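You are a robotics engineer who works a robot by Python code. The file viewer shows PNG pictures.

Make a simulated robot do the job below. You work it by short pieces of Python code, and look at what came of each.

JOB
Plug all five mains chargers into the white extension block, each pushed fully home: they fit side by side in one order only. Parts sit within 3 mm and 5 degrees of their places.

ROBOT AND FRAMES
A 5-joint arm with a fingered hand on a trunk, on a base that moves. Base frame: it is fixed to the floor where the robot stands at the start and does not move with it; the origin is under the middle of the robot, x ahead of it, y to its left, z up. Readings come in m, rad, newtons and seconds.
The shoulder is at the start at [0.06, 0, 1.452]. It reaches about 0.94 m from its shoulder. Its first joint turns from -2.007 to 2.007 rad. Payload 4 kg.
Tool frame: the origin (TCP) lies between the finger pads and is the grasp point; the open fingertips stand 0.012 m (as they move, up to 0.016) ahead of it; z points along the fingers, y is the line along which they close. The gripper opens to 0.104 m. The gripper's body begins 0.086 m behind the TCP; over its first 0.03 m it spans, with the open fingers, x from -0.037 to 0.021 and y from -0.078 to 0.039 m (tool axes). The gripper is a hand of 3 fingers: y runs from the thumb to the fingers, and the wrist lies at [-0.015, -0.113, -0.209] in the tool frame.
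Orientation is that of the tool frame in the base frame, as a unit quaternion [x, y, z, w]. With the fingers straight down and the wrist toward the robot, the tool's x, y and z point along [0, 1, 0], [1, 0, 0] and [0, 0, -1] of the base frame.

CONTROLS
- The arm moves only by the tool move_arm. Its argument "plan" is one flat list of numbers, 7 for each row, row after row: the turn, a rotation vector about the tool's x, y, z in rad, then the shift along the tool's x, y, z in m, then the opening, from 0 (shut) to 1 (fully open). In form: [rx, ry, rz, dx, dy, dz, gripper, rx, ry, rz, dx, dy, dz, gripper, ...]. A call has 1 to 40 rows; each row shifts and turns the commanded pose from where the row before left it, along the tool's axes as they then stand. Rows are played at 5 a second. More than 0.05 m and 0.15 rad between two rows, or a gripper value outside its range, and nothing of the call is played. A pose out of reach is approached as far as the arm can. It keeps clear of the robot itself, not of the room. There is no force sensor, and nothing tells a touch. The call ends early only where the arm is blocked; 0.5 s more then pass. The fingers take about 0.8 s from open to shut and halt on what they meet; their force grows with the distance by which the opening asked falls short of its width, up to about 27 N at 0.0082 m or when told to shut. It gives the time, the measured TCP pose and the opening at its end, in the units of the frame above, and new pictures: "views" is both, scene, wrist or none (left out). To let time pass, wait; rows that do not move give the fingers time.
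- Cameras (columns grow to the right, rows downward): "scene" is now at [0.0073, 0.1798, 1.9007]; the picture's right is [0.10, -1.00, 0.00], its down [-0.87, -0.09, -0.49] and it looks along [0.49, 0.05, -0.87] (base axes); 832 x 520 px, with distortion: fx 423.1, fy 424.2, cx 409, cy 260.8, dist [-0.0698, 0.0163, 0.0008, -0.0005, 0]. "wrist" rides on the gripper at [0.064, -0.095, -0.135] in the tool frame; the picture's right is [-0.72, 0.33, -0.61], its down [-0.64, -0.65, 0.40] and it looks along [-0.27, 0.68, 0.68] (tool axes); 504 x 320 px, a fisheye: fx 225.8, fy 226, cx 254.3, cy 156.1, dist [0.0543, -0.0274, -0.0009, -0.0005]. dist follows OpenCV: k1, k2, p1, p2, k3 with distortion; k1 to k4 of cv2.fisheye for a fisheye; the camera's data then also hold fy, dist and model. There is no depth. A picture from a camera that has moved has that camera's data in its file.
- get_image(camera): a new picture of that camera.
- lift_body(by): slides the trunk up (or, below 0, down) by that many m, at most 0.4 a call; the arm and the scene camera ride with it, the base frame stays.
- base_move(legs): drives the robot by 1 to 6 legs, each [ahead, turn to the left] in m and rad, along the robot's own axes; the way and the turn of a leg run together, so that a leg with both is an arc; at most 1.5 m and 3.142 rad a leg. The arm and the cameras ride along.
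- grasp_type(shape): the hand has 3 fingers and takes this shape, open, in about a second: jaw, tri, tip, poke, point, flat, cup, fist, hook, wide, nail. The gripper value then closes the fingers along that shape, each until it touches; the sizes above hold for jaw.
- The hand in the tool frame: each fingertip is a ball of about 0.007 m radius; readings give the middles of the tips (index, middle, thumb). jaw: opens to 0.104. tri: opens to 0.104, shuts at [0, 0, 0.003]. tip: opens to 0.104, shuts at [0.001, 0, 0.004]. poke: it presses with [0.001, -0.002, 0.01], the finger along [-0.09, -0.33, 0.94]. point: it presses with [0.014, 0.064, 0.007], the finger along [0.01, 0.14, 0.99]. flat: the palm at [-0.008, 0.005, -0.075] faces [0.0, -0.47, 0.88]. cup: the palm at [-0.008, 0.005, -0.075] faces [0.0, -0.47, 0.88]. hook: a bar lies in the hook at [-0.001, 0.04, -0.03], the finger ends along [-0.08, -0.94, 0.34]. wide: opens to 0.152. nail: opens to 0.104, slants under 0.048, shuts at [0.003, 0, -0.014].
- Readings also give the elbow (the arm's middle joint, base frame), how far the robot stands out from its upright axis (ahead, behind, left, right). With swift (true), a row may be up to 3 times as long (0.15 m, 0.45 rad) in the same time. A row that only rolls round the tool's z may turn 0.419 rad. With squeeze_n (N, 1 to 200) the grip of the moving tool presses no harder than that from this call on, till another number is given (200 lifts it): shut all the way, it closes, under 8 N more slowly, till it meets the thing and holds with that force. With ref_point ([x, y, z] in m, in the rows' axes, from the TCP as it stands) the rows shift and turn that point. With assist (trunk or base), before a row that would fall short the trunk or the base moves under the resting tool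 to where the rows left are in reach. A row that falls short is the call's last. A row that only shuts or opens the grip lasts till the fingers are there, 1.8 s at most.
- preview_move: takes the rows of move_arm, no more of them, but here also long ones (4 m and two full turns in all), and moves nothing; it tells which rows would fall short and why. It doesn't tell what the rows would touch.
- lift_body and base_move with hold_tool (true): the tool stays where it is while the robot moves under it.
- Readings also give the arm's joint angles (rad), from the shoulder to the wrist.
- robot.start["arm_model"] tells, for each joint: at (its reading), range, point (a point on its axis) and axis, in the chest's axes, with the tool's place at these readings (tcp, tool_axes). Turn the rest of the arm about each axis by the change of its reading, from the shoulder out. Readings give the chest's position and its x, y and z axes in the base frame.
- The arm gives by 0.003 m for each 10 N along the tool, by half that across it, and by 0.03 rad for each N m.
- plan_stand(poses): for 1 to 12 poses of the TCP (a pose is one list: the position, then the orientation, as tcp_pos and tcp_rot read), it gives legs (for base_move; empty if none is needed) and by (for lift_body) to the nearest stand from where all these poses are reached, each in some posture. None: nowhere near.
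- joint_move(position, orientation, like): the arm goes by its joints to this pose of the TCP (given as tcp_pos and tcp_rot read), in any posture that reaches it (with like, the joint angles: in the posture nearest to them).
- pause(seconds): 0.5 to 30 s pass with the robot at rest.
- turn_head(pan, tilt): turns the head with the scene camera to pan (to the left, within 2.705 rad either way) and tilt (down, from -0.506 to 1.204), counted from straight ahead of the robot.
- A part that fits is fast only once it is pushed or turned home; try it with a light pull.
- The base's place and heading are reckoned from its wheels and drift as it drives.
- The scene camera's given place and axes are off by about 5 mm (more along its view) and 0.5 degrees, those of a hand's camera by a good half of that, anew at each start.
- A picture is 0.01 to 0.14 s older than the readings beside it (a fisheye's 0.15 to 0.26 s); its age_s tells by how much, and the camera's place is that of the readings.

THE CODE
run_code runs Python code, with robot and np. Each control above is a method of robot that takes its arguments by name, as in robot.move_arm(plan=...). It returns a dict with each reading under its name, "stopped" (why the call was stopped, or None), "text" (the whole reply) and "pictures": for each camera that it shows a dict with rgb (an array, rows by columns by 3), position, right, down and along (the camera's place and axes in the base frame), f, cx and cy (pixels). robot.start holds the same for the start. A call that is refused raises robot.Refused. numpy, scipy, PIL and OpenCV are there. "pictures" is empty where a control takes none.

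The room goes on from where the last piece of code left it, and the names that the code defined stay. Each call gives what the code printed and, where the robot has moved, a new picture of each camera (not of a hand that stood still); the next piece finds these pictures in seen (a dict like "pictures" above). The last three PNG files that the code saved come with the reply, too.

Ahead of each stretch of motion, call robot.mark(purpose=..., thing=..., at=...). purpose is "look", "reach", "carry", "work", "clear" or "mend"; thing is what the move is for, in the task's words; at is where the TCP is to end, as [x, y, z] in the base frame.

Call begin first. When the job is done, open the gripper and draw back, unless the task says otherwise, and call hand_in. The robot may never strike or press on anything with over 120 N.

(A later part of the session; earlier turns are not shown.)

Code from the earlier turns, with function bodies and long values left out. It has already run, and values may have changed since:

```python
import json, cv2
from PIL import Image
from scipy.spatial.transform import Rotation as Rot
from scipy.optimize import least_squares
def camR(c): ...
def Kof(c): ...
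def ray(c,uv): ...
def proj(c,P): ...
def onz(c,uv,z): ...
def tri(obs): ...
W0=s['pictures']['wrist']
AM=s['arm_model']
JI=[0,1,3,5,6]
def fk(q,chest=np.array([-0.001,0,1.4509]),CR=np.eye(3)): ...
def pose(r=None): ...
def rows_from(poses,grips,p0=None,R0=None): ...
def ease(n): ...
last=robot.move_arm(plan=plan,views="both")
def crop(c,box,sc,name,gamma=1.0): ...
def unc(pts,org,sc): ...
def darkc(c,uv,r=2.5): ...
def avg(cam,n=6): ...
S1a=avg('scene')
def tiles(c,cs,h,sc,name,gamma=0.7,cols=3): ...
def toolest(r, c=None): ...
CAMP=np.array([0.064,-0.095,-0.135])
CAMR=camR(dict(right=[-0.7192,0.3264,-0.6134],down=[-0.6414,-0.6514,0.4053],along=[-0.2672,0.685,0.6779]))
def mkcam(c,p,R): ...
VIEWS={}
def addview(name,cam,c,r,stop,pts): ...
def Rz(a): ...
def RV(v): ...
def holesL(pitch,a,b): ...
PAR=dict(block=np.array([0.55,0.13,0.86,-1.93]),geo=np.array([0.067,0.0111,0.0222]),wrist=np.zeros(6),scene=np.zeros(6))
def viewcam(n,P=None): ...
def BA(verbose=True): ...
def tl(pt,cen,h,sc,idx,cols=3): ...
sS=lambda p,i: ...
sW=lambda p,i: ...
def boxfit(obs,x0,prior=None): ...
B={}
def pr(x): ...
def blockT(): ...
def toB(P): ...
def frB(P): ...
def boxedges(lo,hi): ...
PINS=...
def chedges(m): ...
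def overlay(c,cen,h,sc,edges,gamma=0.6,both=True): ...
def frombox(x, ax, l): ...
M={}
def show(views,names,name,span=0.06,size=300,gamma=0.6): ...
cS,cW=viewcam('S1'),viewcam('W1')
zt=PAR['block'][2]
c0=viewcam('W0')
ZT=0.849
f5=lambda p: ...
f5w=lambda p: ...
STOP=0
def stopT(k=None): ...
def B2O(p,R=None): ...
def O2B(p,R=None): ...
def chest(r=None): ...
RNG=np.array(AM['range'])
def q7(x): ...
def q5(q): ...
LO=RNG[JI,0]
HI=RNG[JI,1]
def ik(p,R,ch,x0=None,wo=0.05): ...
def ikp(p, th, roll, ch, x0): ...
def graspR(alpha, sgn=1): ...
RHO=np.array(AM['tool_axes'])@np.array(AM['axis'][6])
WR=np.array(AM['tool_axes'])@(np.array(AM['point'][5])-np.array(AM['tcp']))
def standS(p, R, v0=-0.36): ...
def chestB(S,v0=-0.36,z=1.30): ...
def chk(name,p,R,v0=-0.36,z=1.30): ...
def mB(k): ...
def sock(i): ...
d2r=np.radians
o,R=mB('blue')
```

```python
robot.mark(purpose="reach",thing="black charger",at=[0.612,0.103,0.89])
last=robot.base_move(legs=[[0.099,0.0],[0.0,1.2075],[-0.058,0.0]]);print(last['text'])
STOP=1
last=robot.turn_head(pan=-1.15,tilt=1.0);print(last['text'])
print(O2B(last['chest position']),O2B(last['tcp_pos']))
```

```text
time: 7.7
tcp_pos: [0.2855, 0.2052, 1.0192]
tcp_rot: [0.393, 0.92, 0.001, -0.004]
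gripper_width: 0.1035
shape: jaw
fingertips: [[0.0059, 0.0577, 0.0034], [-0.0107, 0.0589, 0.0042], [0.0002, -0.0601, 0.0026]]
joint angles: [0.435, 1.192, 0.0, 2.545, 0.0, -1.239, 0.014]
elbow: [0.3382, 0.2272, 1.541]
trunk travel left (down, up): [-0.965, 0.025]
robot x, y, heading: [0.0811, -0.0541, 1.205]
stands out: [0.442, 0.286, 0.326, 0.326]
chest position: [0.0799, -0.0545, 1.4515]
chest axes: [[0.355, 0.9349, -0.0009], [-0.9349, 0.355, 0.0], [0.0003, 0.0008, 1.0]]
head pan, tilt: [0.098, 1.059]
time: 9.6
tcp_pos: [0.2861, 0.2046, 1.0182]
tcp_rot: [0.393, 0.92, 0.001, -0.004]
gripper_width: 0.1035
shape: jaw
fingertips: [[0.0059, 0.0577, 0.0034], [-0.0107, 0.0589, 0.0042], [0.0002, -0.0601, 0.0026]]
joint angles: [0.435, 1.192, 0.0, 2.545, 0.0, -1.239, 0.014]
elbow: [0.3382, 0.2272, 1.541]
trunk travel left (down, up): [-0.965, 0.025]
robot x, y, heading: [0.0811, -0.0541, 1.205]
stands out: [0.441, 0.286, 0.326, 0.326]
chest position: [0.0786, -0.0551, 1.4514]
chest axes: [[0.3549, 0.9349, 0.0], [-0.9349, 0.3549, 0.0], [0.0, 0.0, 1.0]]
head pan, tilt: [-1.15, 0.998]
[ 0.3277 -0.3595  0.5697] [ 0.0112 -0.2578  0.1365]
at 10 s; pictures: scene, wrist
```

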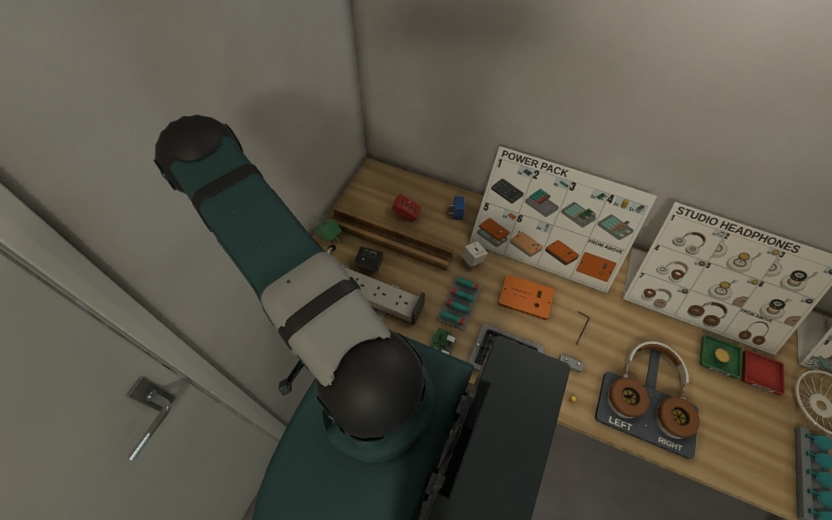

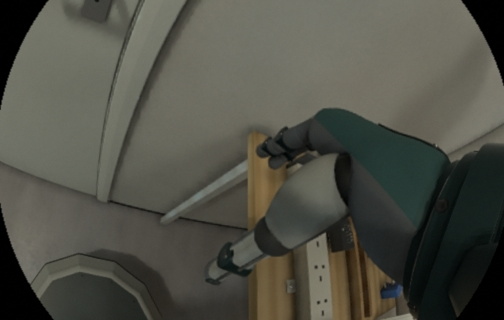

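```python
def holesW(): return holesL(*PAR['geo'])@Rz(PAR['block'][3]).T+PAR['block'][:3]
def sample(im,uv):
    uv=np.asarray(uv,np.float32);sh=uv.shape[:-1];uv=uv.reshape(1,-1,2)
    o=[cv2.remap(im.astype(np.float32),uv[:,i:i+30000,0].copy(),uv[:,i:i+30000,1].copy(),cv2.INTER_LINEAR,borderValue=0) for i in range(0,uv.shape[1],30000)]
    o=np.concatenate(o,1);return o.reshape(sh+o.shape[2:])
def rectify(c,box,res=0.0005,z=0.0):
    us=np.arange(box[0],box[1],res);vs=np.arange(box[3],box[2],-res);U,V=np.meshgrid(us,vs)
    P=frB(np.stack([U.ravel(),V.ravel(),np.full(U.size,z)],1));return sample(c['rgb'],proj(c,P).reshape(U.shape+(2,))),U,V
def findholes(name,search=0.008,skip=()):
    c=viewcam(name);res=0.0005;im,U,V=rectify(c,(-0.18,0.19,-0.04,0.04),res);g=im.mean(2)
    H=holesL(*PAR['geo']);bg=cv2.morphologyEx(g,cv2.MORPH_CLOSE,np.ones((31,31)));dk=np.clip(1-g/np.maximum(bg,1),0,1)*(bg>60)
    sm=cv2.GaussianBlur(dk,(0,0),3)-cv2.GaussianBlur(dk,(0,0),9)
    ij=np.round(np.c_[(V[0,0]-H[:,1])/res,(H[:,0]-U[0,0])/res]).astype(int);n=int(search/res)
    sc={(a,b):sm[ij[:,0]+a,np.clip(ij[:,1]+b,0,sm.shape[1]-1)].sum() for a in range(-n,n+1) for b in range(-n,n+1)}
    a,b=max(sc,key=sc.get);off=np.array([b*res,-a*res]);out={}
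    for i,h in enumerate(H):
        if i in skip: continue
        x=h[:2]+off
        ra=np.array([0.0085,0.0070]) if i%3==2 else np.array([0.0070,0.0078])
        if VIEWS[name]['cam']=='scene': ra=ra+0.0008
        ok=True
        for _ in range(6):
            d=np.hypot((U-x[0])/ra[0],(V-x[1])/ra[1]);ring=(d>1)&(d<1.25)
            A=np.c_[np.ones(ring.sum()),U[ring]-x[0],V[ring]-x[1]];co=np.linalg.lstsq(A,g[ring],rcond=None)[0]
            b_=co[0]+co[1]*(U-x[0])+co[2]*(V-x[1]);w=np.clip(1-g/np.maximum(b_,1)-0.1,0,None)*(d<1)
            if w.sum()<1e-6: ok=False;break
            x=np.array([(w*U).sum(),(w*V).sum()])/w.sum()
            if np.linalg.norm(x-h[:2]-off)>0.005: ok=False;break
        if not ok: continue
        rs=np.std(g[ring]-A@co)/max(co[0],1);col=im[ring].mean(0)
        if co[0]>65 and rs<0.07 and w.max()>0.25 and col[2]/col[0]>0.75: out['h%d'%i]=proj(c,frB(np.r_[x,0]))
    VIEWS[name]['pts'].update(out);print(name,'off',off,'holes',list(out));return out
def snap(name,cam,n=3,find=True,**kw):
    c=avg(cam,n);addview(name,cam,c,last,STOP,{})
    if find: findholes(name,**kw)
snap('S2','scene',search=0.012);snap('W2','wrist',search=0.012)
BA()
# ---- paths
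def curq(): return q5(last['joint angles'])
def wp(pB,RB,g,x0=None):
    p,R=B2O(pB,RB);x,e,eo=ik(p,R,chest(),x0)
    print('  wp',np.round(pB,3),'q',x.round(2),'err %.1f mm'%(e*1000),'rot(tool) deg',np.degrees(eo).round(1))
    return np.r_[p,x[1]+x[2]+x[3],x[4],g]
def wpt(pB,th,roll,g): return np.r_[B2O(pB),th,roll,g]
GRIP=1.0
def here():
    x=curq();return np.r_[fk(q7(x),*chest())[0],x[1]+x[2]+x[3],x[4],GRIP]
def path(W,vp=0.035,vr=0.125,blend=0.04,slow_end=True,start=None):
    W=np.array([here() if start is None else start]+list(W));ch=chest()
    wt=np.array([1,1,1,vp/vr,vp/vr,0.06]);seg=np.linalg.norm(np.diff(W,axis=0)*wt,axis=1);sa=np.r_[0,np.cumsum(seg)]
    ss=np.linspace(0,sa[-1],400);D=np.array([np.interp(ss,sa,W[:,i]) for i in range(6)]).T
    k=int(min(blend/(ss[1]+1e-9),150))
    if k>0 and len(W)>2:
        E=np.vstack([2*D[0]-D[1:k+1][::-1],D,2*D[-1]-D[-k-1:-1][::-1]]);ker=np.hanning(2*k+1);ker/=ker.sum()
        D=np.array([np.convolve(E[:,i],ker,'valid') for i in range(6)]).T
    x=curq();Ps=[];idx=np.linspace(0,399,40).astype(int)
    for i in idx:
        x,e=ikp(D[i,:3],D[i,3],D[i,4],ch,x);Ps.append(fk(q7(x),*ch)[:2])
    ln=np.r_[0,np.cumsum([max(np.linalg.norm(b[0]-a[0])/vp,np.linalg.norm(Rot.from_matrix(a[1].T@b[1]).as_rotvec())/vr,1e-6) for a,b in zip(Ps,Ps[1:])])]
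    n=max(2,int(np.ceil(ln[-1]+1.6)));v=np.ones(n);v[0]=0.5
    if slow_end:
        v[-1]=0.3
        if n>2: v[-2]=0.65
    t=np.interp(np.cumsum(v)/v.sum()*ln[-1],ln,idx);x=curq();out=[]
    for ti in t:
        d=np.array([np.interp(ti,np.arange(400),D[:,i]) for i in range(6)]);x,e=ikp(d[:3],d[3],d[4],ch,x)
        p,R,pts=fk(q7(x),*ch);out.append(dict(p=p,R=R,g=float(np.clip(d[5],0,1)),x=x,e=e,pts=pts))
    return out
def handpts(g):
    y=0.0075+0.052*g;P=[]
    for x in (0.006,-0.011):
        P+=[((x,y,0.004),0.007,'ftip'),((x,0.5*y+0.032,-0.02),0.009,'finger'),((x,0.25*y+0.045,-0.045),0.010,'finger'),((x,0.035,-0.075),0.013,'knuckle')]
    P+=[((0,-y,0.003),0.007,'ttip'),((0,-0.7*y-0.016,-0.02),0.009,'thumb'),((0,-0.4*y-0.03,-0.045),0.012,'thumb'),((0,-0.048,-0.075),0.018,'thumb')]
    for yy in(-0.05,-0.02,0.01): P+=[((-0.008,yy,-0.108),0.029,'palm')]
    P+=[(tuple(CAMP),0.025,'cam'),(tuple(WR+RHO*0.1),0.048,'cuff'),(tuple(WR+RHO*0.05),0.05,'cuff'),(tuple(WR),0.06,'wrist')]
    return P
def obstacles(skip=()):
    I=np.eye(3);z=np.zeros(3)
    O={'table':(z,I,(-0.22,-0.125,-0.06),(2,0.48,-0.033)),'wallL':(z,I,(-0.5,-2,-1),(-0.235,2,2)),'wallB':(z,I,(-1,0.485,-1),(2,1,2)),'block':(z,I,(-0.155,-0.031,-0.033),(0.171,0.031,0)),
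       'endL':(z,I,(-0.162,-0.033,-0.033),(-0.155,0.033,0.031)),'endR':(z,I,(0.171,-0.033,-0.033),(0.179,0.033,0.031)),'rail1':(z,I,(-0.2,0.16,-0.033),(0.2,0.175,-0.007)),'rail2':(z,I,(-0.2,0.205,-0.033),(0.2,0.22,-0.007)),
       'poster':(np.array([0.23,0.284,-0.033]),RV([d2r(52),0,0]),(0,0,-0.005),(0.43,0.3,0.003)),'batt':(z,I,(0.225,-0.04,-0.033),(0.31,0.14,-0.012))}
    for k,m in M.items():
        if k not in skip: o,R=mB(k);O[k]=(o,R,(-m['l'],-m['w']/2,0),(m['r'],m['w']/2,m['h']))
    return O
def sdf(P,ob):
    q=(P-ob[0])@ob[1];d=np.maximum(np.array(ob[2])-q,q-np.array(ob[3]));return np.linalg.norm(np.maximum(d,0),axis=-1)+np.minimum(d.max(-1),0)
HELD=None
def clear(PT,skip=(),thr=0.02,g=None):
    O=obstacles(tuple(skip)+((HELD['k'],) if HELD else ()));best={}
    for i,s_ in enumerate(PT):
        p,R=O2B(s_['p'],s_['R']) if 'B' not in s_ else s_['B'];gg=s_['g'] if g is None else g
        H=handpts(0.46 if HELD else gg)
        if HELD:
            m=M[HELD['k']]
            H=H+[(HELD['o']+HELD['R']@np.array([a,b,c]),0,'body') for a in np.linspace(-m['l'],m['r'],4) for b in(-m['w']/2,0,m['w']/2) for c in(0,m['h'])]
            H=H+[(HELD['o']+HELD['R']@np.array(a),0.003,'pin') for a in[(0.0111,0,-0.02),(-0.0111,0.0111,-0.015),(-0.0111,-0.0111,-0.015)]]
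        P=np.array([h[0] for h in H])@R.T+p;rr=np.array([h[1] for h in H])
        for k,ob in O.items():
            d=sdf(P,ob)-rr;j=d.argmin()
            if k not in best or d[j]<best[k][0]: best[k]=(d[j],H[j][2],i)
    print('  rows',len(PT),'max ik err %.1f mm'%(1000*max(s_.get('e',0) for s_ in PT)),'clear:',{k:(round(v[0]*1000),v[1],v[2]) for k,v in best.items() if v[0]<thr})
def torows(PT):
    p0,R0,_=fk(q7(curq()),*chest());return rows_from([(a['p'],a['R']) for a in PT],[a['g'] for a in PT],p0,R0)
def play(PT,**kw):
    global last,GRIP
    pl=torows(PT)
    for i in range(0,len(pl),280):
        last=robot.move_arm(plan=pl[i:i+280],**kw)
        if last['stopped']: print('STOPPED',last['stopped']);break
    GRIP=PT[-1]['g'];p,R=pose();pf,Rf,_=fk(last['joint angles'],*chest())
    print('  t',last['time'],'tcpB',O2B(p),'miss mm (tcp, fk)',((p-PT[-1]['p'])*1000).round(1),((pf-PT[-1]['p'])*1000).round(1),'rot deg',np.degrees(Rot.from_matrix(PT[-1]['R'].T@Rf).as_rotvec()).round(1),'w',last['gripper_width'],'q',curq(),'chest z',last['chest position'][2])
print(here())
```

```text
S2 off [0.001 0.003] holes ['h9', 'h10', 'h11', 'h12', 'h13', 'h14']
W2 off [0.002  0.0025] holes ['h8', 'h9', 'h10', 'h11', 'h12', 'h13', 'h14']
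block [ 0.5303  0.1231  0.8823 -1.9336] +- [0.0039 0.0023 0.004  0.0044]
geo [0.0665 0.0112 0.0224] +- [0.0005 0.0001 0.0002]
wrist [-0.0012  0.0015 -0.0016  0.002  -0.0001  0.0012] +- [0.0021 0.0019 0.0025 0.0032 0.0027 0.003 ]
scene [ 0.0005  0.001  -0.0038 -0.0064  0.0059  0.0021] +- [0.0043 0.0045 0.0053 0.0044 0.0042 0.0041]
p_corner [0.4954 0.3702 0.8482] +- [0.0045 0.0037 0.0052]
s_1 [-0.0022  0.0005  0.0043] +- [0.0014 0.0023 0.0039]
S1 rms 0.07; W1 rms 0.03; W0 rms 0.1; S2 rms 0.03; W2 rms 0.04; 
[0.2856 0.2037 1.0183 2.498  0.014  1.    ]
at 10 s; pictures: none, as the robot has not moved
```

```python
HM=np.zeros((320,504),np.uint8)
cv2.fillPoly(HM,[(np.array([(770,450),(850,390),(940,350),(980,325),(1130,372),(1340,470),(1450,432),(1512,430),(1512,960),(1255,960),(1210,850),(1090,745),(1050,650),(860,755),(760,790),(745,825),(650,850),(615,815),(680,735),(770,680),(810,610),(900,510),(1000,462),(930,450),(830,505)])/3).astype(np.int32)],1)
def predcam(p,R):
    pb,Rb=O2B(p,R);o,Q=blockT();pw=o+Q@pb;Rw=Q@Rb;m=PAR['wrist'];Rc=Rw@CAMR
    return mkcam(W0,pw+Rw@CAMP+Rc@m[:3],Rc@RV(m[3:]))
def simview(poses,name,sc=2):
    T=[]
    for p,R in poses:
        c=predcam(p,R);im=np.zeros((320,504,3),np.uint8)+40;im[HM>0]=(90,90,90);im=cv2.resize(im,None,fx=sc,fy=sc)
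        E=[e for m in M.values() for e in chedges(m)]
        for k,ob in obstacles(tuple(M)).items():
            if k in('block','endL','endR','rail1','rail2'): E+=[(frB(a),frB(b),2) for a,b in boxedges(ob[2],ob[3])]
        E+=[(h-[0.002,0,0],h+[0.002,0,0],3) for h in holesW()]
        for A,Bb,k in E:
            P=proj(c,A+np.linspace(0,1,12)[:,None]*(Bb-A))*sc
            cv2.polylines(im,[np.round(P).astype(np.int32)],False,[(255,255,0),(0,255,255),(255,0,255),(0,255,0)][k],1)
        T.append(im);print('cam at',toB(c['position']))
    Image.fromarray(np.vstack([np.hstack(T[i:i+2]) for i in range(0,len(T),2)])).save(name)
def posefrom(w):
    x,e=ikp(w[:3],w[3],w[4],chest(),curq());print('q',x.round(2),e);return fk(q7(x),*chest())[:2]
C=[wpt((0.04,0.0,0.085),1.95,0.4,0.8),wpt((0.02,0.01,0.08),2.05,0.1,0.8),wpt((0.06,0.02,0.08),1.9,0.0,0.8),wpt((0.0,-0.01,0.07),2.0,0.5,0.8)]
simview([posefrom(w) for w in C],'a.png')
```

```text
q [ 1.08  1.57  2.03 -1.65  0.4 ] 1.0470000482606758e-11
q [ 1.03  1.48  2.02 -1.45  0.1 ] 2.6561967715992918e-12
q [ 1.11  1.59  1.99 -1.68  0.  ] 5.201006973391852e-11
q [ 0.99  1.57  1.97 -1.54  0.5 ] 5.645217882484852e-12
cam at [ 0.0575 -0.1543  0.1726]
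cam at [ 0.0397 -0.1453  0.1652]
cam at [ 0.0721 -0.1485  0.1368]
cam at [ 0.0294 -0.1547  0.1698]
at 10 s; pictures: none, as the robot has not moved
```

View /workdir/runs/start0/a.png

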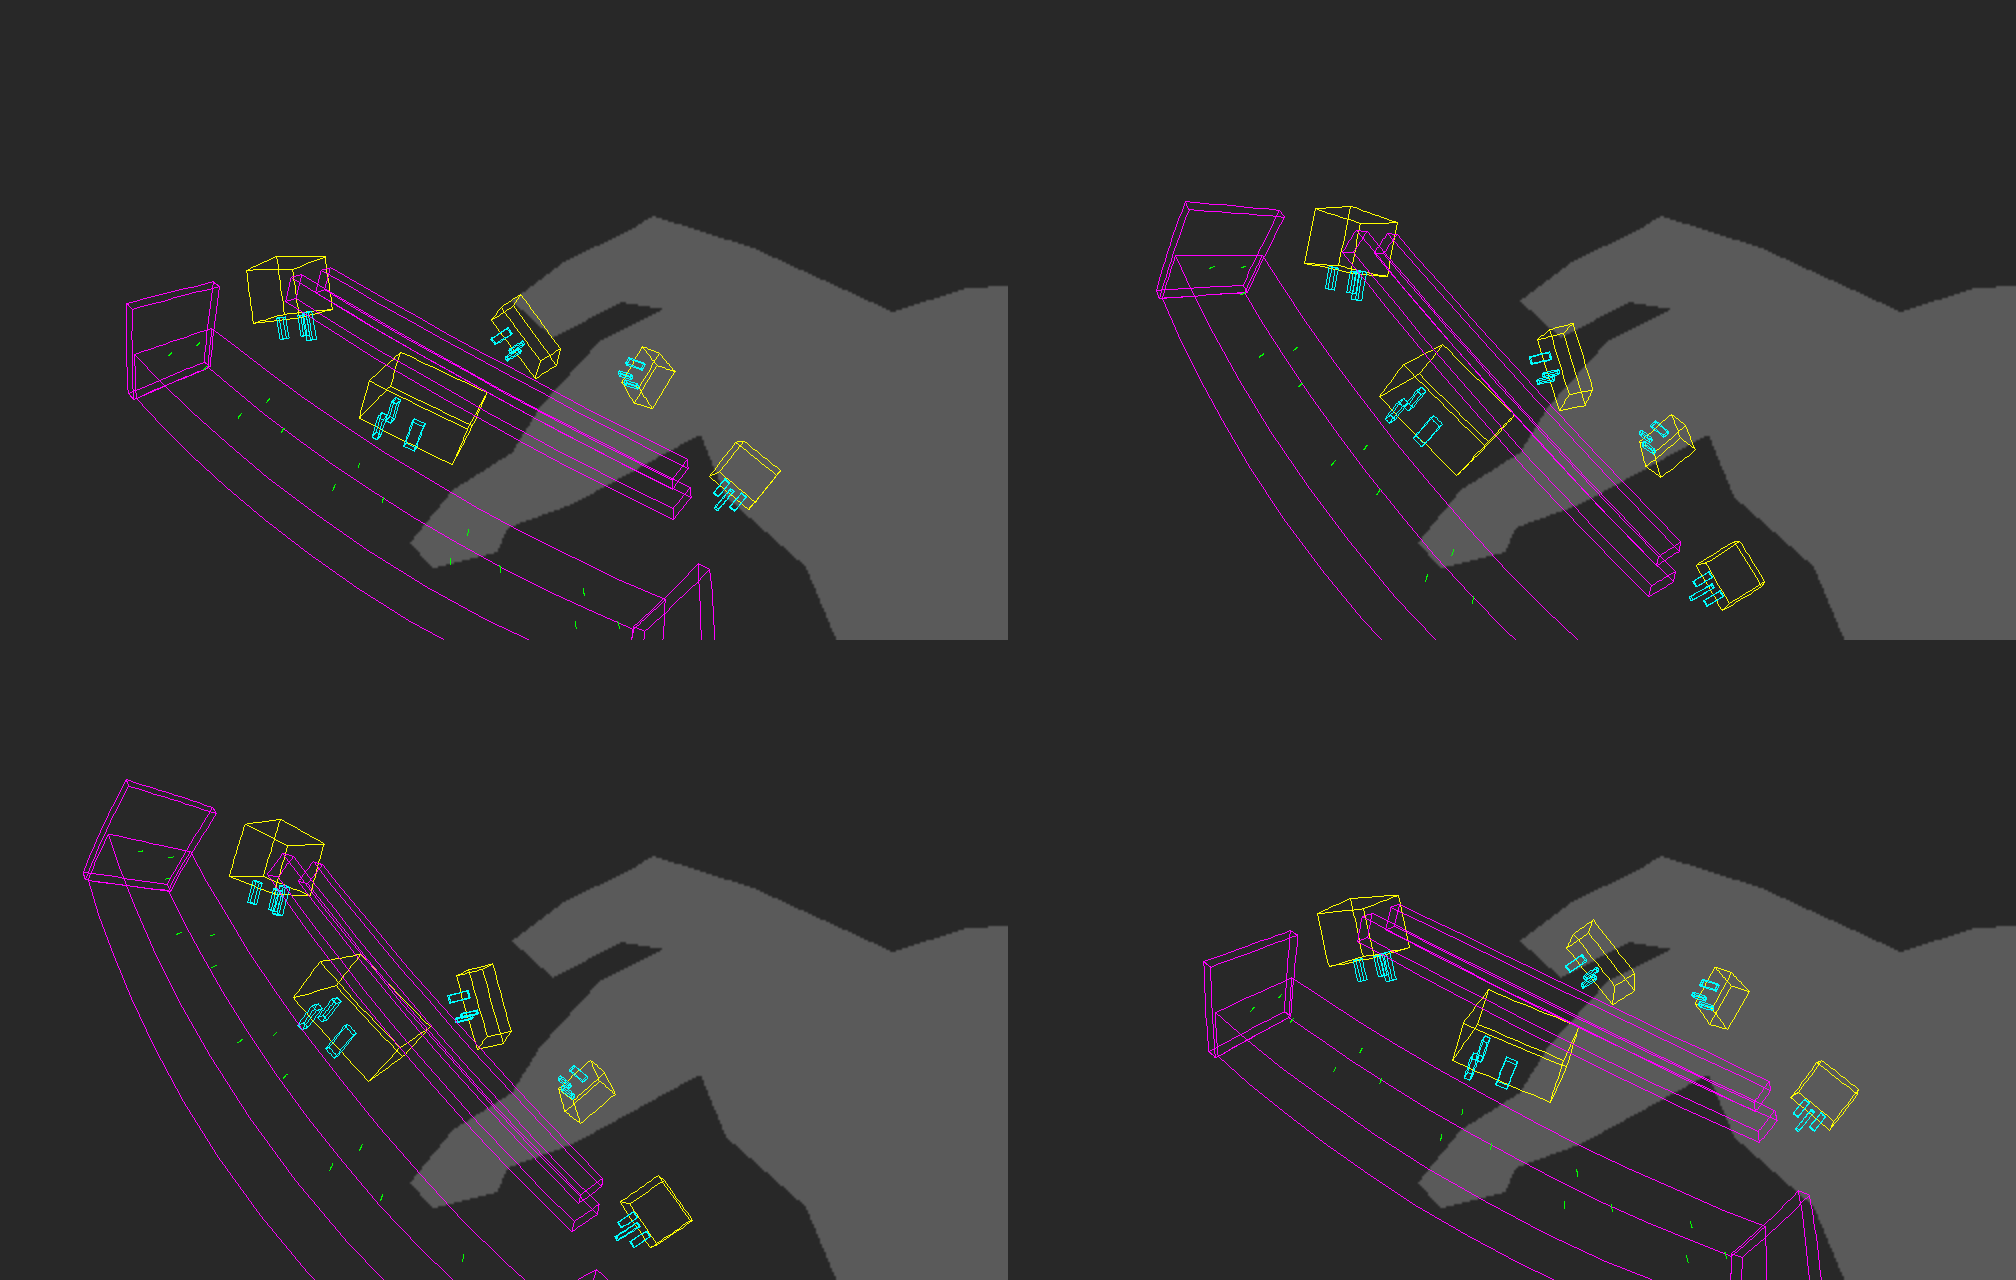

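```python
PT=path([wpt((0.055,0.005,0.078),1.95,0.05,0.8)]);clear(PT,thr=0.04)
print(robot.preview_move(plan=torows(PT))['text'])
o,R=mB('black');robot.mark(purpose="reach",thing="black charger",at=list(B2O(o+R@(0.006,0,0.018))))
play(PT)
import time;time.sleep(0.4)
snap('W3','wrist',4)
BA()
crop(VIEWS['W3']['c'],(0,0,504,320),3,'a.png',0.7)
show(['W3'],['green','black','red','white'],'b.png',0.055,470)
```

```text
rows 10 max ik err 0.0 mm clear: {}
every row is in reach
fingertips at the last pose, as now bent (base frame): [[0.569, 0.078, 0.988], [0.572, 0.061, 0.987], [0.469, 0.064, 0.928]]
  t 12.0 tcpB [0.0545 0.0045 0.0768] miss mm (tcp, fk) [-0.3  0.6 -1.2] [-1.   1.3 -0.8] rot deg [ 0.   0.1 -0.1] w 0.0823 q [ 1.087  1.573  2.026 -1.649  0.051] chest z 1.4514
W3 off [0. 0.] holes ['h0', 'h1', 'h2', 'h3', 'h4', 'h5', 'h6', 'h7', 'h8', 'h9', 'h10', 'h12']
block [ 0.5296  0.1238  0.8823 -1.9315] +- [0.0017 0.0018 0.0022 0.0031]
geo [0.0664 0.0112 0.0223] +- [0.0003 0.0001 0.0001]
wrist [-0.0015  0.0012 -0.0017  0.0016 -0.0013 -0.0007] +- [0.0014 0.0015 0.0015 0.0026 0.0022 0.0019]
scene [ 0.0007  0.001  -0.0031 -0.0069  0.0053  0.0003] +- [0.0043 0.0045 0.0034 0.0041 0.004  0.0032]
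p_corner [0.4943 0.3707 0.848 ] +- [0.0032 0.0028 0.0039]
s_1 [-0.0023  0.0016  0.0032] +- [0.0012 0.0015 0.0024]
S1 rms 0.07; W1 rms 0.03; W0 rms 0.1; S2 rms 0.04; W2 rms 0.04; W3 rms 0.04;
at 12 s; pictures: scene, wrist, a.png, b.png
```

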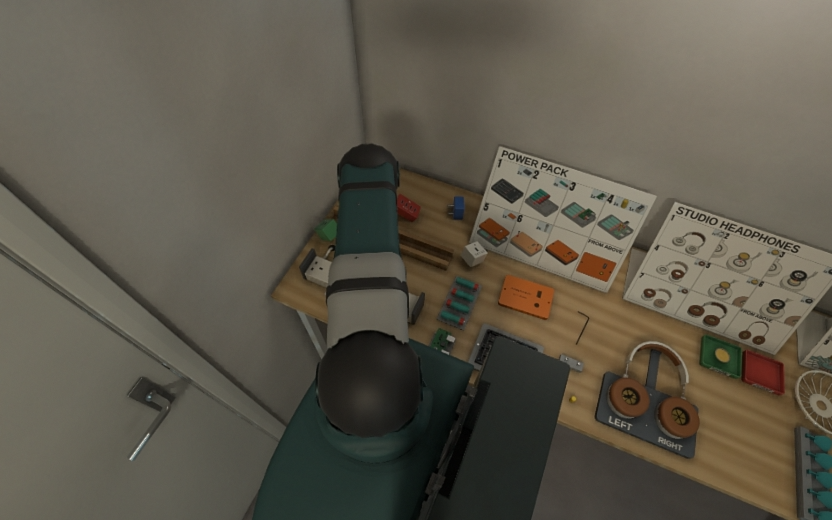

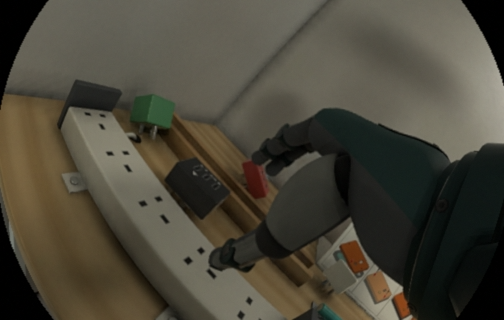

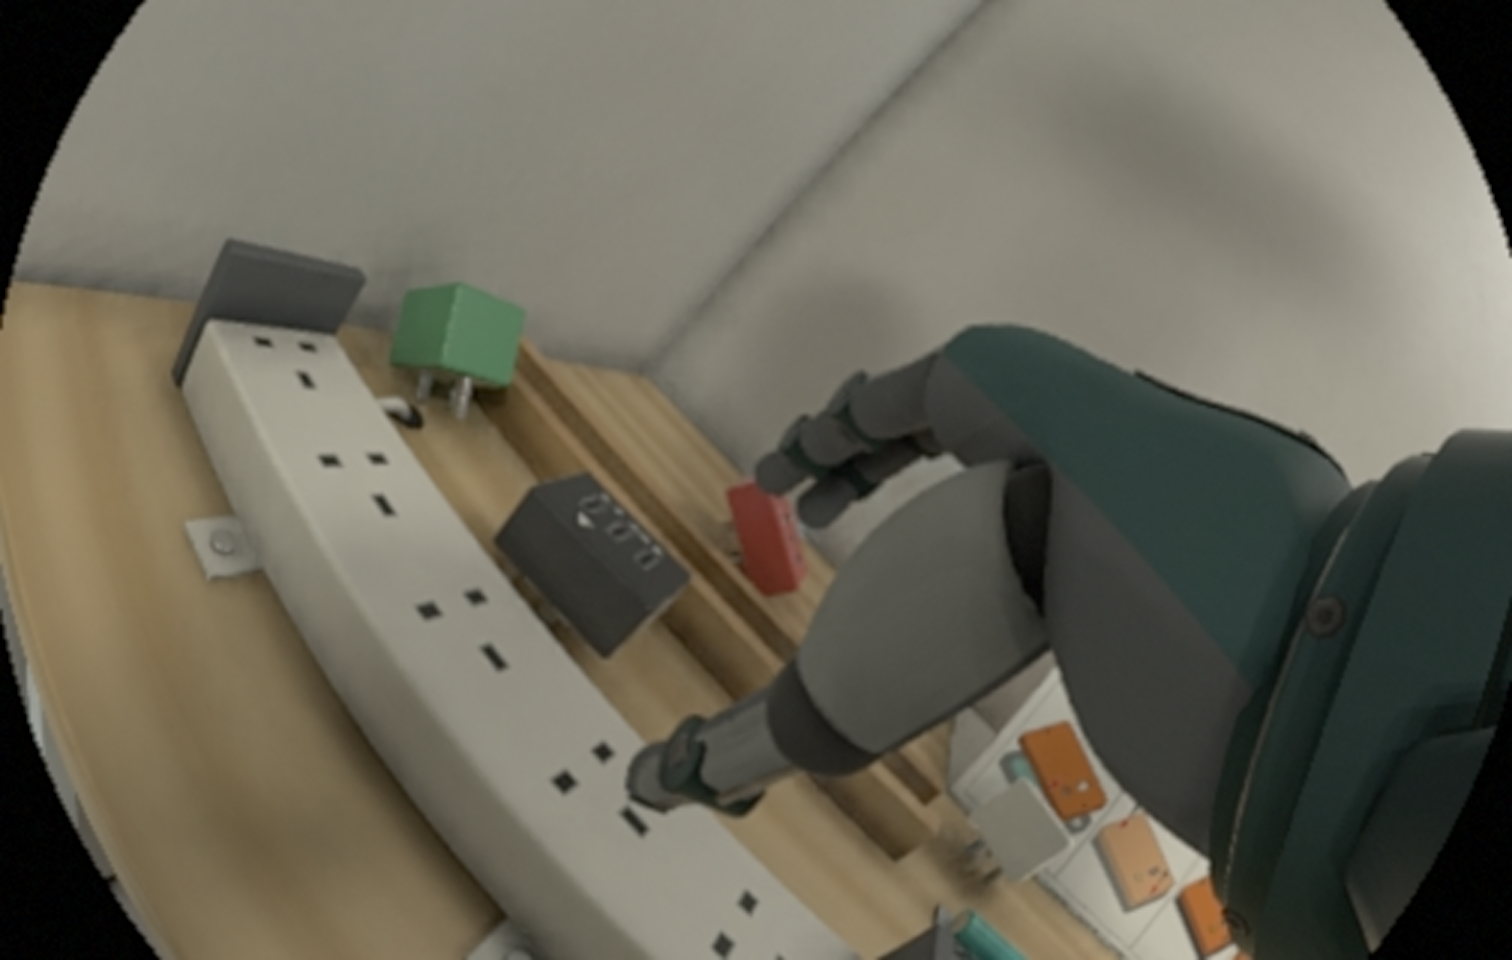

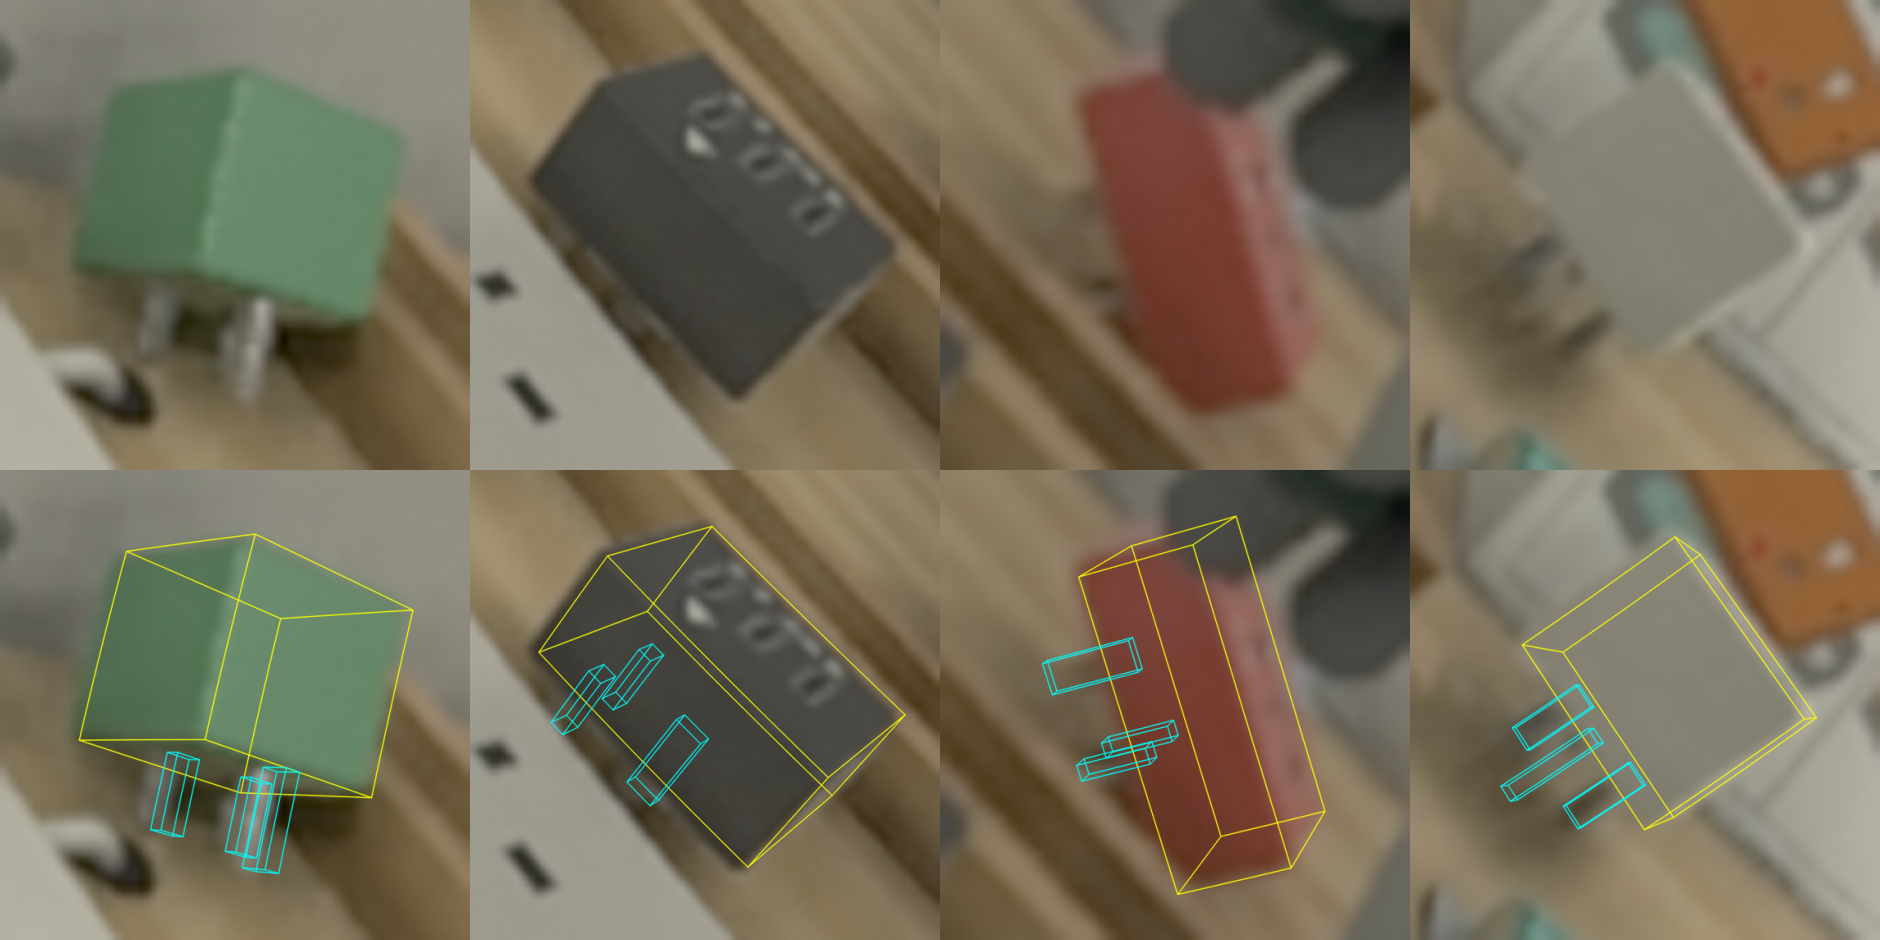

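```python
RB_=0.001
def edgepts(m,cpos,n=9):
    lo=np.array([-m['l'],-m['w']/2,0])+RB_;hi=np.array([m['r'],m['w']/2,m['h']])-RB_
    cl=m['R'].T@(cpos-m['o']);out=[]
    for ax in range(3):
        a,b=[i for i in range(3) if i!=ax]
        for sa in(-1,1):
            for sb in(-1,1):
                fa=(cl[a]-(hi[a] if sa>0 else lo[a]))*sa/np.linalg.norm(cl);fb=(cl[b]-(hi[b] if sb>0 else lo[b]))*sb/np.linalg.norm(cl)
                if fa<0 and fb<0: continue
                out+=[(ax,a,b,sa,sb,t,fa>0 and fb>0,min(abs(fa),abs(fb)) if (fa>0 and fb>0) else max(fa,fb)) for t in np.linspace(0.13,0.87,n)]
    return out
def edgeXYZ(m,cpos,E):
    lo=np.array([-m['l'],-m['w']/2,0])+RB_;hi=np.array([m['r'],m['w']/2,m['h']])-RB_;cl=m['R'].T@(cpos-m['o']);P=[];D=[]
    for ax,a,b,sa,sb,t,cr,_ in E:
        p=np.zeros(3);p[ax]=lo[ax]+t*(hi[ax]-lo[ax]);p[a]=hi[a] if sa>0 else lo[a];p[b]=hi[b] if sb>0 else lo[b]
        nn=np.zeros(3)
        if cr: nn[a]=sa*.707;nn[b]=sb*.707
        else:
            v=cl-p;nn[a]=-v[b];nn[b]=v[a];nn/=np.linalg.norm(nn)
            if nn[a]*sa+nn[b]*sb<0: nn=-nn
        d=np.zeros(3);d[ax]=1;P.append(p+RB_*nn);D.append(d)
    return np.array(P)@m['R'].T+m['o'],np.array(D)@m['R'].T
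def handmask(c):
    return HM
def measure_edges(m,c,rng,mask=None,n=9):
    E=edgepts(m,c['position'],n);P,D=edgeXYZ(m,c['position'],E);uv=proj(c,P);T=proj(c,P+D*1e-3)-uv;T/=np.linalg.norm(T,axis=1)[:,None];N=np.c_[-T[:,1],T[:,0]]
    ss=np.arange(-rng-1,rng+1.01,0.25);im=c['rgb'].astype(np.float32)
    pr=np.mean([sample(im,uv[:,None]+ss[None,:,None]*N[:,None]+T[:,None]*t) for t in(-1,0,1)],0)
    gr=np.linalg.norm(pr[:,4:]-pr[:,:-4],axis=2);s2=ss[2:-2];keep=[];tg=[];w=[]
    H,Wd=im.shape[:2];sc=c['f']/np.linalg.norm(m['o']-c['position'])
    for i in range(len(E)):
        x,y=int(round(uv[i,0])),int(round(uv[i,1]))
        if not(3<x<Wd-4 and 3<y<H-4): continue
        if mask is not None and mask[y,x]: continue
        if E[i][7]*0.03*sc<2.5 and E[i][7]<0.3: continue
        gi=gr[i]*np.exp(-0.5*(s2/(rng*0.9))**2);j=gi.argmax()
        if j<2 or j>len(s2)-3 or gr[i,j]<3.5: continue
        k=slice(max(j-4,0),j+5);ww=np.clip(gr[i,k]-0.6*gr[i,j],0,None);s0=(ww*s2[k]).sum()/ww.sum()
        keep.append(i);tg.append(uv[i]+s0*N[i]);w.append(min(1,gr[i,j]/12)*(0.6 if E[i][6] else 1))
    return [E[i] for i in keep],np.array(tg),N[keep],np.array(w)
def mvar(m,x):
    d=dict(m);d['o']=m['o']+m['R']@x[:3];d['R']=m['R']@RV(x[3:6]);d['r']=m['r']+x[6];d['w']=m['w']+x[7];d['h']=m['h']+x[8];return d
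def fitbody(m,cams,masks,dims=True,rngs=(3,2,1.5,1.5),pri=None,slack=0.0,quiet=False):
    for rng in rngs:
        obs=[measure_edges(m,c,rng,mk) for c,mk in zip(cams,masks)];nv=len(cams)
        def res(x):
            d=mvar(m,x);o=[]
            for j,(c,(E,tg,N,w)) in enumerate(zip(cams,obs)):
                if len(E): o.append(((proj(c,edgeXYZ(d,c['position'],E)[0])+x[9+2*j:11+2*j]-tg)*N).sum(1)*w/0.2)
            o.append(x[6:9]/(0.01 if dims else 1e-6));o.append(x[:6]/np.r_[[0.01]*3,[0.2]*3]);o.append(x[9:]/max(slack,1e-4))
            if pri: o.append(np.array(pri(d)))
            return np.concatenate(o)
        so=least_squares(res,np.zeros(9+2*nv),x_scale=np.r_[[0.001]*3,[0.02]*3,[0.001]*3,[1]*(2*nv)],loss='cauchy',f_scale=1.5);m=mvar(m,so.x)
    sd=np.sqrt(np.diag(np.linalg.pinv(so.jac.T@so.jac)))
    if not quiet: print('  n',[len(o[0]) for o in obs],'med res px %.2f'%(np.median(abs(so.fun[:-9-2*nv]))*0.2),'L,w,h',np.round([1000*(m['l']+m['r']),1000*m['w'],1000*m['h']],1),'sd mm',(sd[:3]*1000).round(2),'deg',np.degrees(sd[3:6]).round(2),'dims',(sd[6:9]*1000).round(2))
    return m
def vmask(n): return VIEWS[n].get('mask',cv2.dilate(HM,np.ones((7,7)))) if VIEWS[n]['cam']=='wrist' else VIEWS[n].get('mask')
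mk3=cv2.dilate(HM,np.ones((7,7)));cv2.circle(mk3,(259,158),12,1,-1);cv2.circle(mk3,(272,168),12,1,-1);VIEWS['W3']['mask']=mk3
def refit(k,vs,**kw):
    print(k);M[k]=fitbody(M[k],[viewcam(n) for n in vs],[vmask(n) for n in vs],**kw);report(k)
def report(k):
    o,R=mB(k);m=M[k];cs=np.array([o+R@np.array([a,b,c]) for a in(-m['l'],m['r']) for b in(-m['w']/2,m['w']/2) for c in(0,m['h'])])
    pz=[min((o+R@np.array([a,b,lo[2]]))[2] for a in(lo[0],hi[0]) for b in(lo[1],hi[1])) for lo,hi in PINS]
    print('  o',o,'l,r',round(m['l']*1000,1),round(m['r']*1000,1),'Y az %.1f'%np.degrees(np.arctan2(-R[0,1],R[1,1])),'tilt X %.1f Y %.1f'%(np.degrees(np.arcsin(R[2,0])),np.degrees(np.arcsin(R[2,1]))),'zmin body %.1f'%(cs[:,2].min()*1000),'pins',np.round(np.array(pz)*1000,1))
for k,vs in dict(black=['S1','S2','W1','W3'],green=['S1','S2','W3'],red=['S1','S2','W1','W3'],white=['S1','S2','W1','W3'],blue=['S1','S2','W1']).items(): refit(k,vs,slack=0.3)
show(['W3'],['green','black','red','white'],'b.png',0.055,470)
```

```text
black
  n [39, 37, 66, 44] med res px 0.17 L,w,h [68.1 49.6 31.3] sd mm [0.59 1.29 1.06] deg [0.5  0.39 0.34] dims [0.32 0.34 0.34]
  o [-0.0224  0.0833 -0.0126] l,r 22.0 46.1 Y az 7.0 tilt X -0.2 Y 0.8 zmin body -13.1 pins [-30.1 -30.4 -35.4]
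green
  n [78, 81, 45] med res px 0.10 L,w,h [56.1 49.3 45.8] sd mm [1.37 0.76 0.56] deg [0.38 0.37 0.36] dims [0.68 0.24 0.27]
  o [-0.1555  0.123  -0.0159] l,r 34.0 22.1 Y az -15.2 tilt X 38.8 Y -0.1 zmin body -37.3 pins [-38.  -37.9 -29.2]
red
  n [81, 45, 33, 37] med res px 0.07 L,w,h [79.9 49.5 30. ] sd mm [0.83 1.43 0.99] deg [0.47 0.38 0.4 ] dims [0.31 0.41 0.26]
  o [-0.0032  0.3004 -0.0131] l,r 43.0 36.9 Y az -171.4 tilt X 31.3 Y -0.4 zmin body -35.7 pins [-35.2 -35.  -28.9]
white
  n [45, 80, 81, 17] med res px 0.09 L,w,h [49.8 49.4 40.8] sd mm [1.17 0.63 0.62] deg [0.34 0.34 0.36] dims [0.35 0.23 0.22]
  o [ 0.258   0.2201 -0.0136] l,r 22.0 27.8 Y az -122.8 tilt X 12.5 Y -0.6 zmin body -18.6 pins [-33.9 -33.7 -34.3]
blue
  n [45, 45, 81] med res px 0.06 L,w,h [55.5 50.3 28.6] sd mm [3.18 2.58 1.46] deg [0.4  0.35 0.37] dims [0.51 0.36 0.31]
  o [ 0.1425  0.3705 -0.0107] l,r 27.0 28.5 Y az -157.6 tilt X 89.6 Y -0.4 zmin body -37.8 pins [-23.9 -23.7  -3.6]
at 12 s; pictures: b.png
```

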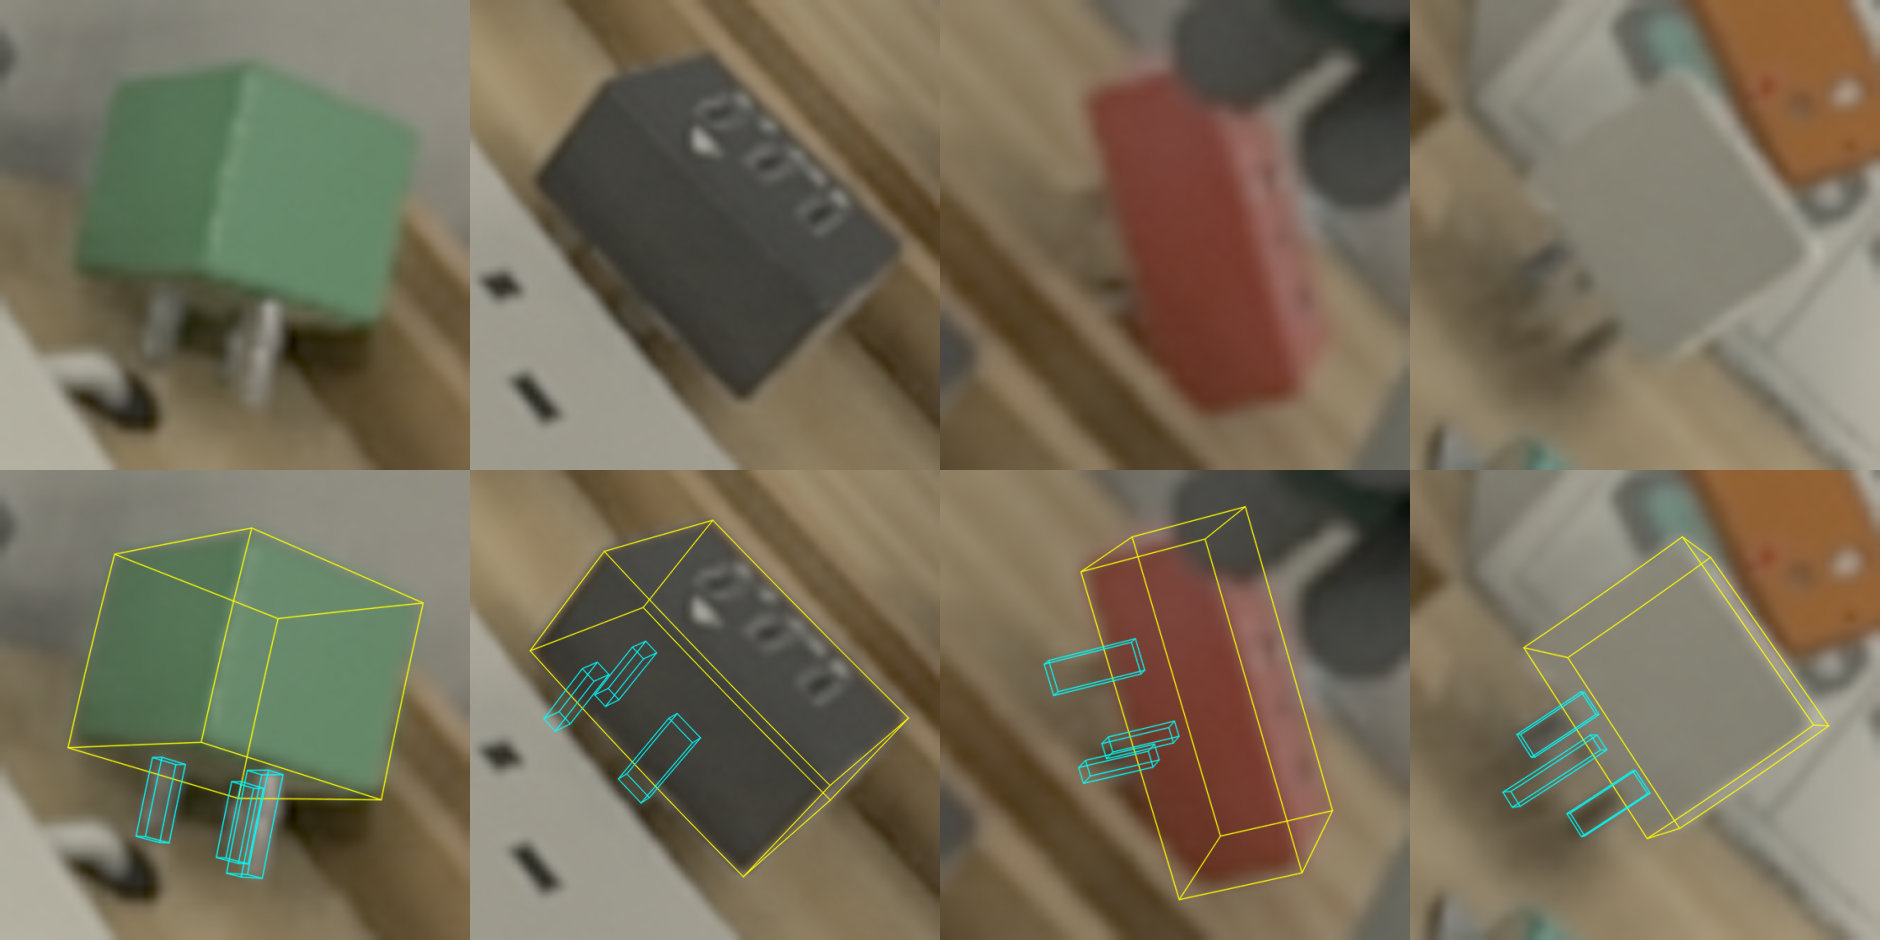

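```python
def pinview(m,c,y,xr=(-0.05,0.05),zr=(-0.03,0.008),res=0.00012,gain=None,lines=True):
    xs=np.arange(xr[0],xr[1],res);zs=np.arange(zr[1],zr[0],-res);X,Z=np.meshgrid(xs,zs)
    P=np.stack([X.ravel(),np.full(X.size,y),Z.ravel()],1)@m['R'].T+m['o'];uv=proj(c,P).reshape(X.shape+(2,)).astype(np.float32)
    im=cv2.remap(c['rgb'].astype(np.float32),uv[...,0],uv[...,1],cv2.INTER_CUBIC)
    lo,hi=np.percentile(im,[1,gain or 85]);im=(np.clip((im-lo*0.8)/(hi*1.15-lo*0.8),0,1)*255).astype(np.uint8).copy()
    f=lambda x,z:(int((x-xr[0])/res),int((zr[1]-z)/res))
    for x in np.arange(-0.05,0.051,0.005): cv2.line(im,f(x,zr[0]+0.002),f(x,zr[0]),(255,0,0),1)
    if lines:
        lo,hi=PINS[1] if abs(y)>0.005 else PINS[2]
        for x in(lo[0],hi[0]): cv2.line(im,f(x,lo[2]-0.001),f(x,lo[2]-0.004),(0,255,255),1);cv2.line(im,f(x,0.004),f(x,0.001),(0,255,255),1)
        cv2.line(im,f(lo[0]-0.005,lo[2]),f(lo[0]-0.002,lo[2]),(0,255,255),1);cv2.line(im,f(hi[0]+0.005,lo[2]),f(hi[0]+0.002,lo[2]),(0,255,255),1)
    return im
def grid(T,cols,name):
    while len(T)%cols: T.append(T[0]*0)
    Image.fromarray(np.vstack([np.hstack(T[i:i+cols]) for i in range(0,len(T),cols)])).save(name)
grid([pinview(M['black'],viewcam(n),y) for n in('W3','W1') for y in(-0.0143,-0.002)]+[pinview(M['green'],viewcam('W3'),y) for y in(-0.0143,-0.002)]+[pinview(M['red'],viewcam(n),0.0143) for n in('W3','S1')],2,'a.png')
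c=VIEWS['W3']['c'];a=c['rgb'][175:225,155:215];a=cv2.resize(a,None,fx=20,fy=20,interpolation=cv2.INTER_CUBIC);Image.fromarray((np.clip((a-25)/90,0,1)*255).astype(np.uint8)).save('b.png')
im,U,V=rectify(viewcam('W3'),(-0.18,0.10,-0.04,0.04),0.00015);im=im.astype(np.uint8).copy()
for x in np.arange(-0.18,0.1,0.005): cv2.line(im,(int((x+0.18)/0.00015),0),(int((x+0.18)/0.00015),20 if round(x*1000)%10 else 40),(255,0,0),1)
Image.fromarray(im).save('c.png')
```

```text
at 12 s; pictures: a.png, b.png, c.png
```

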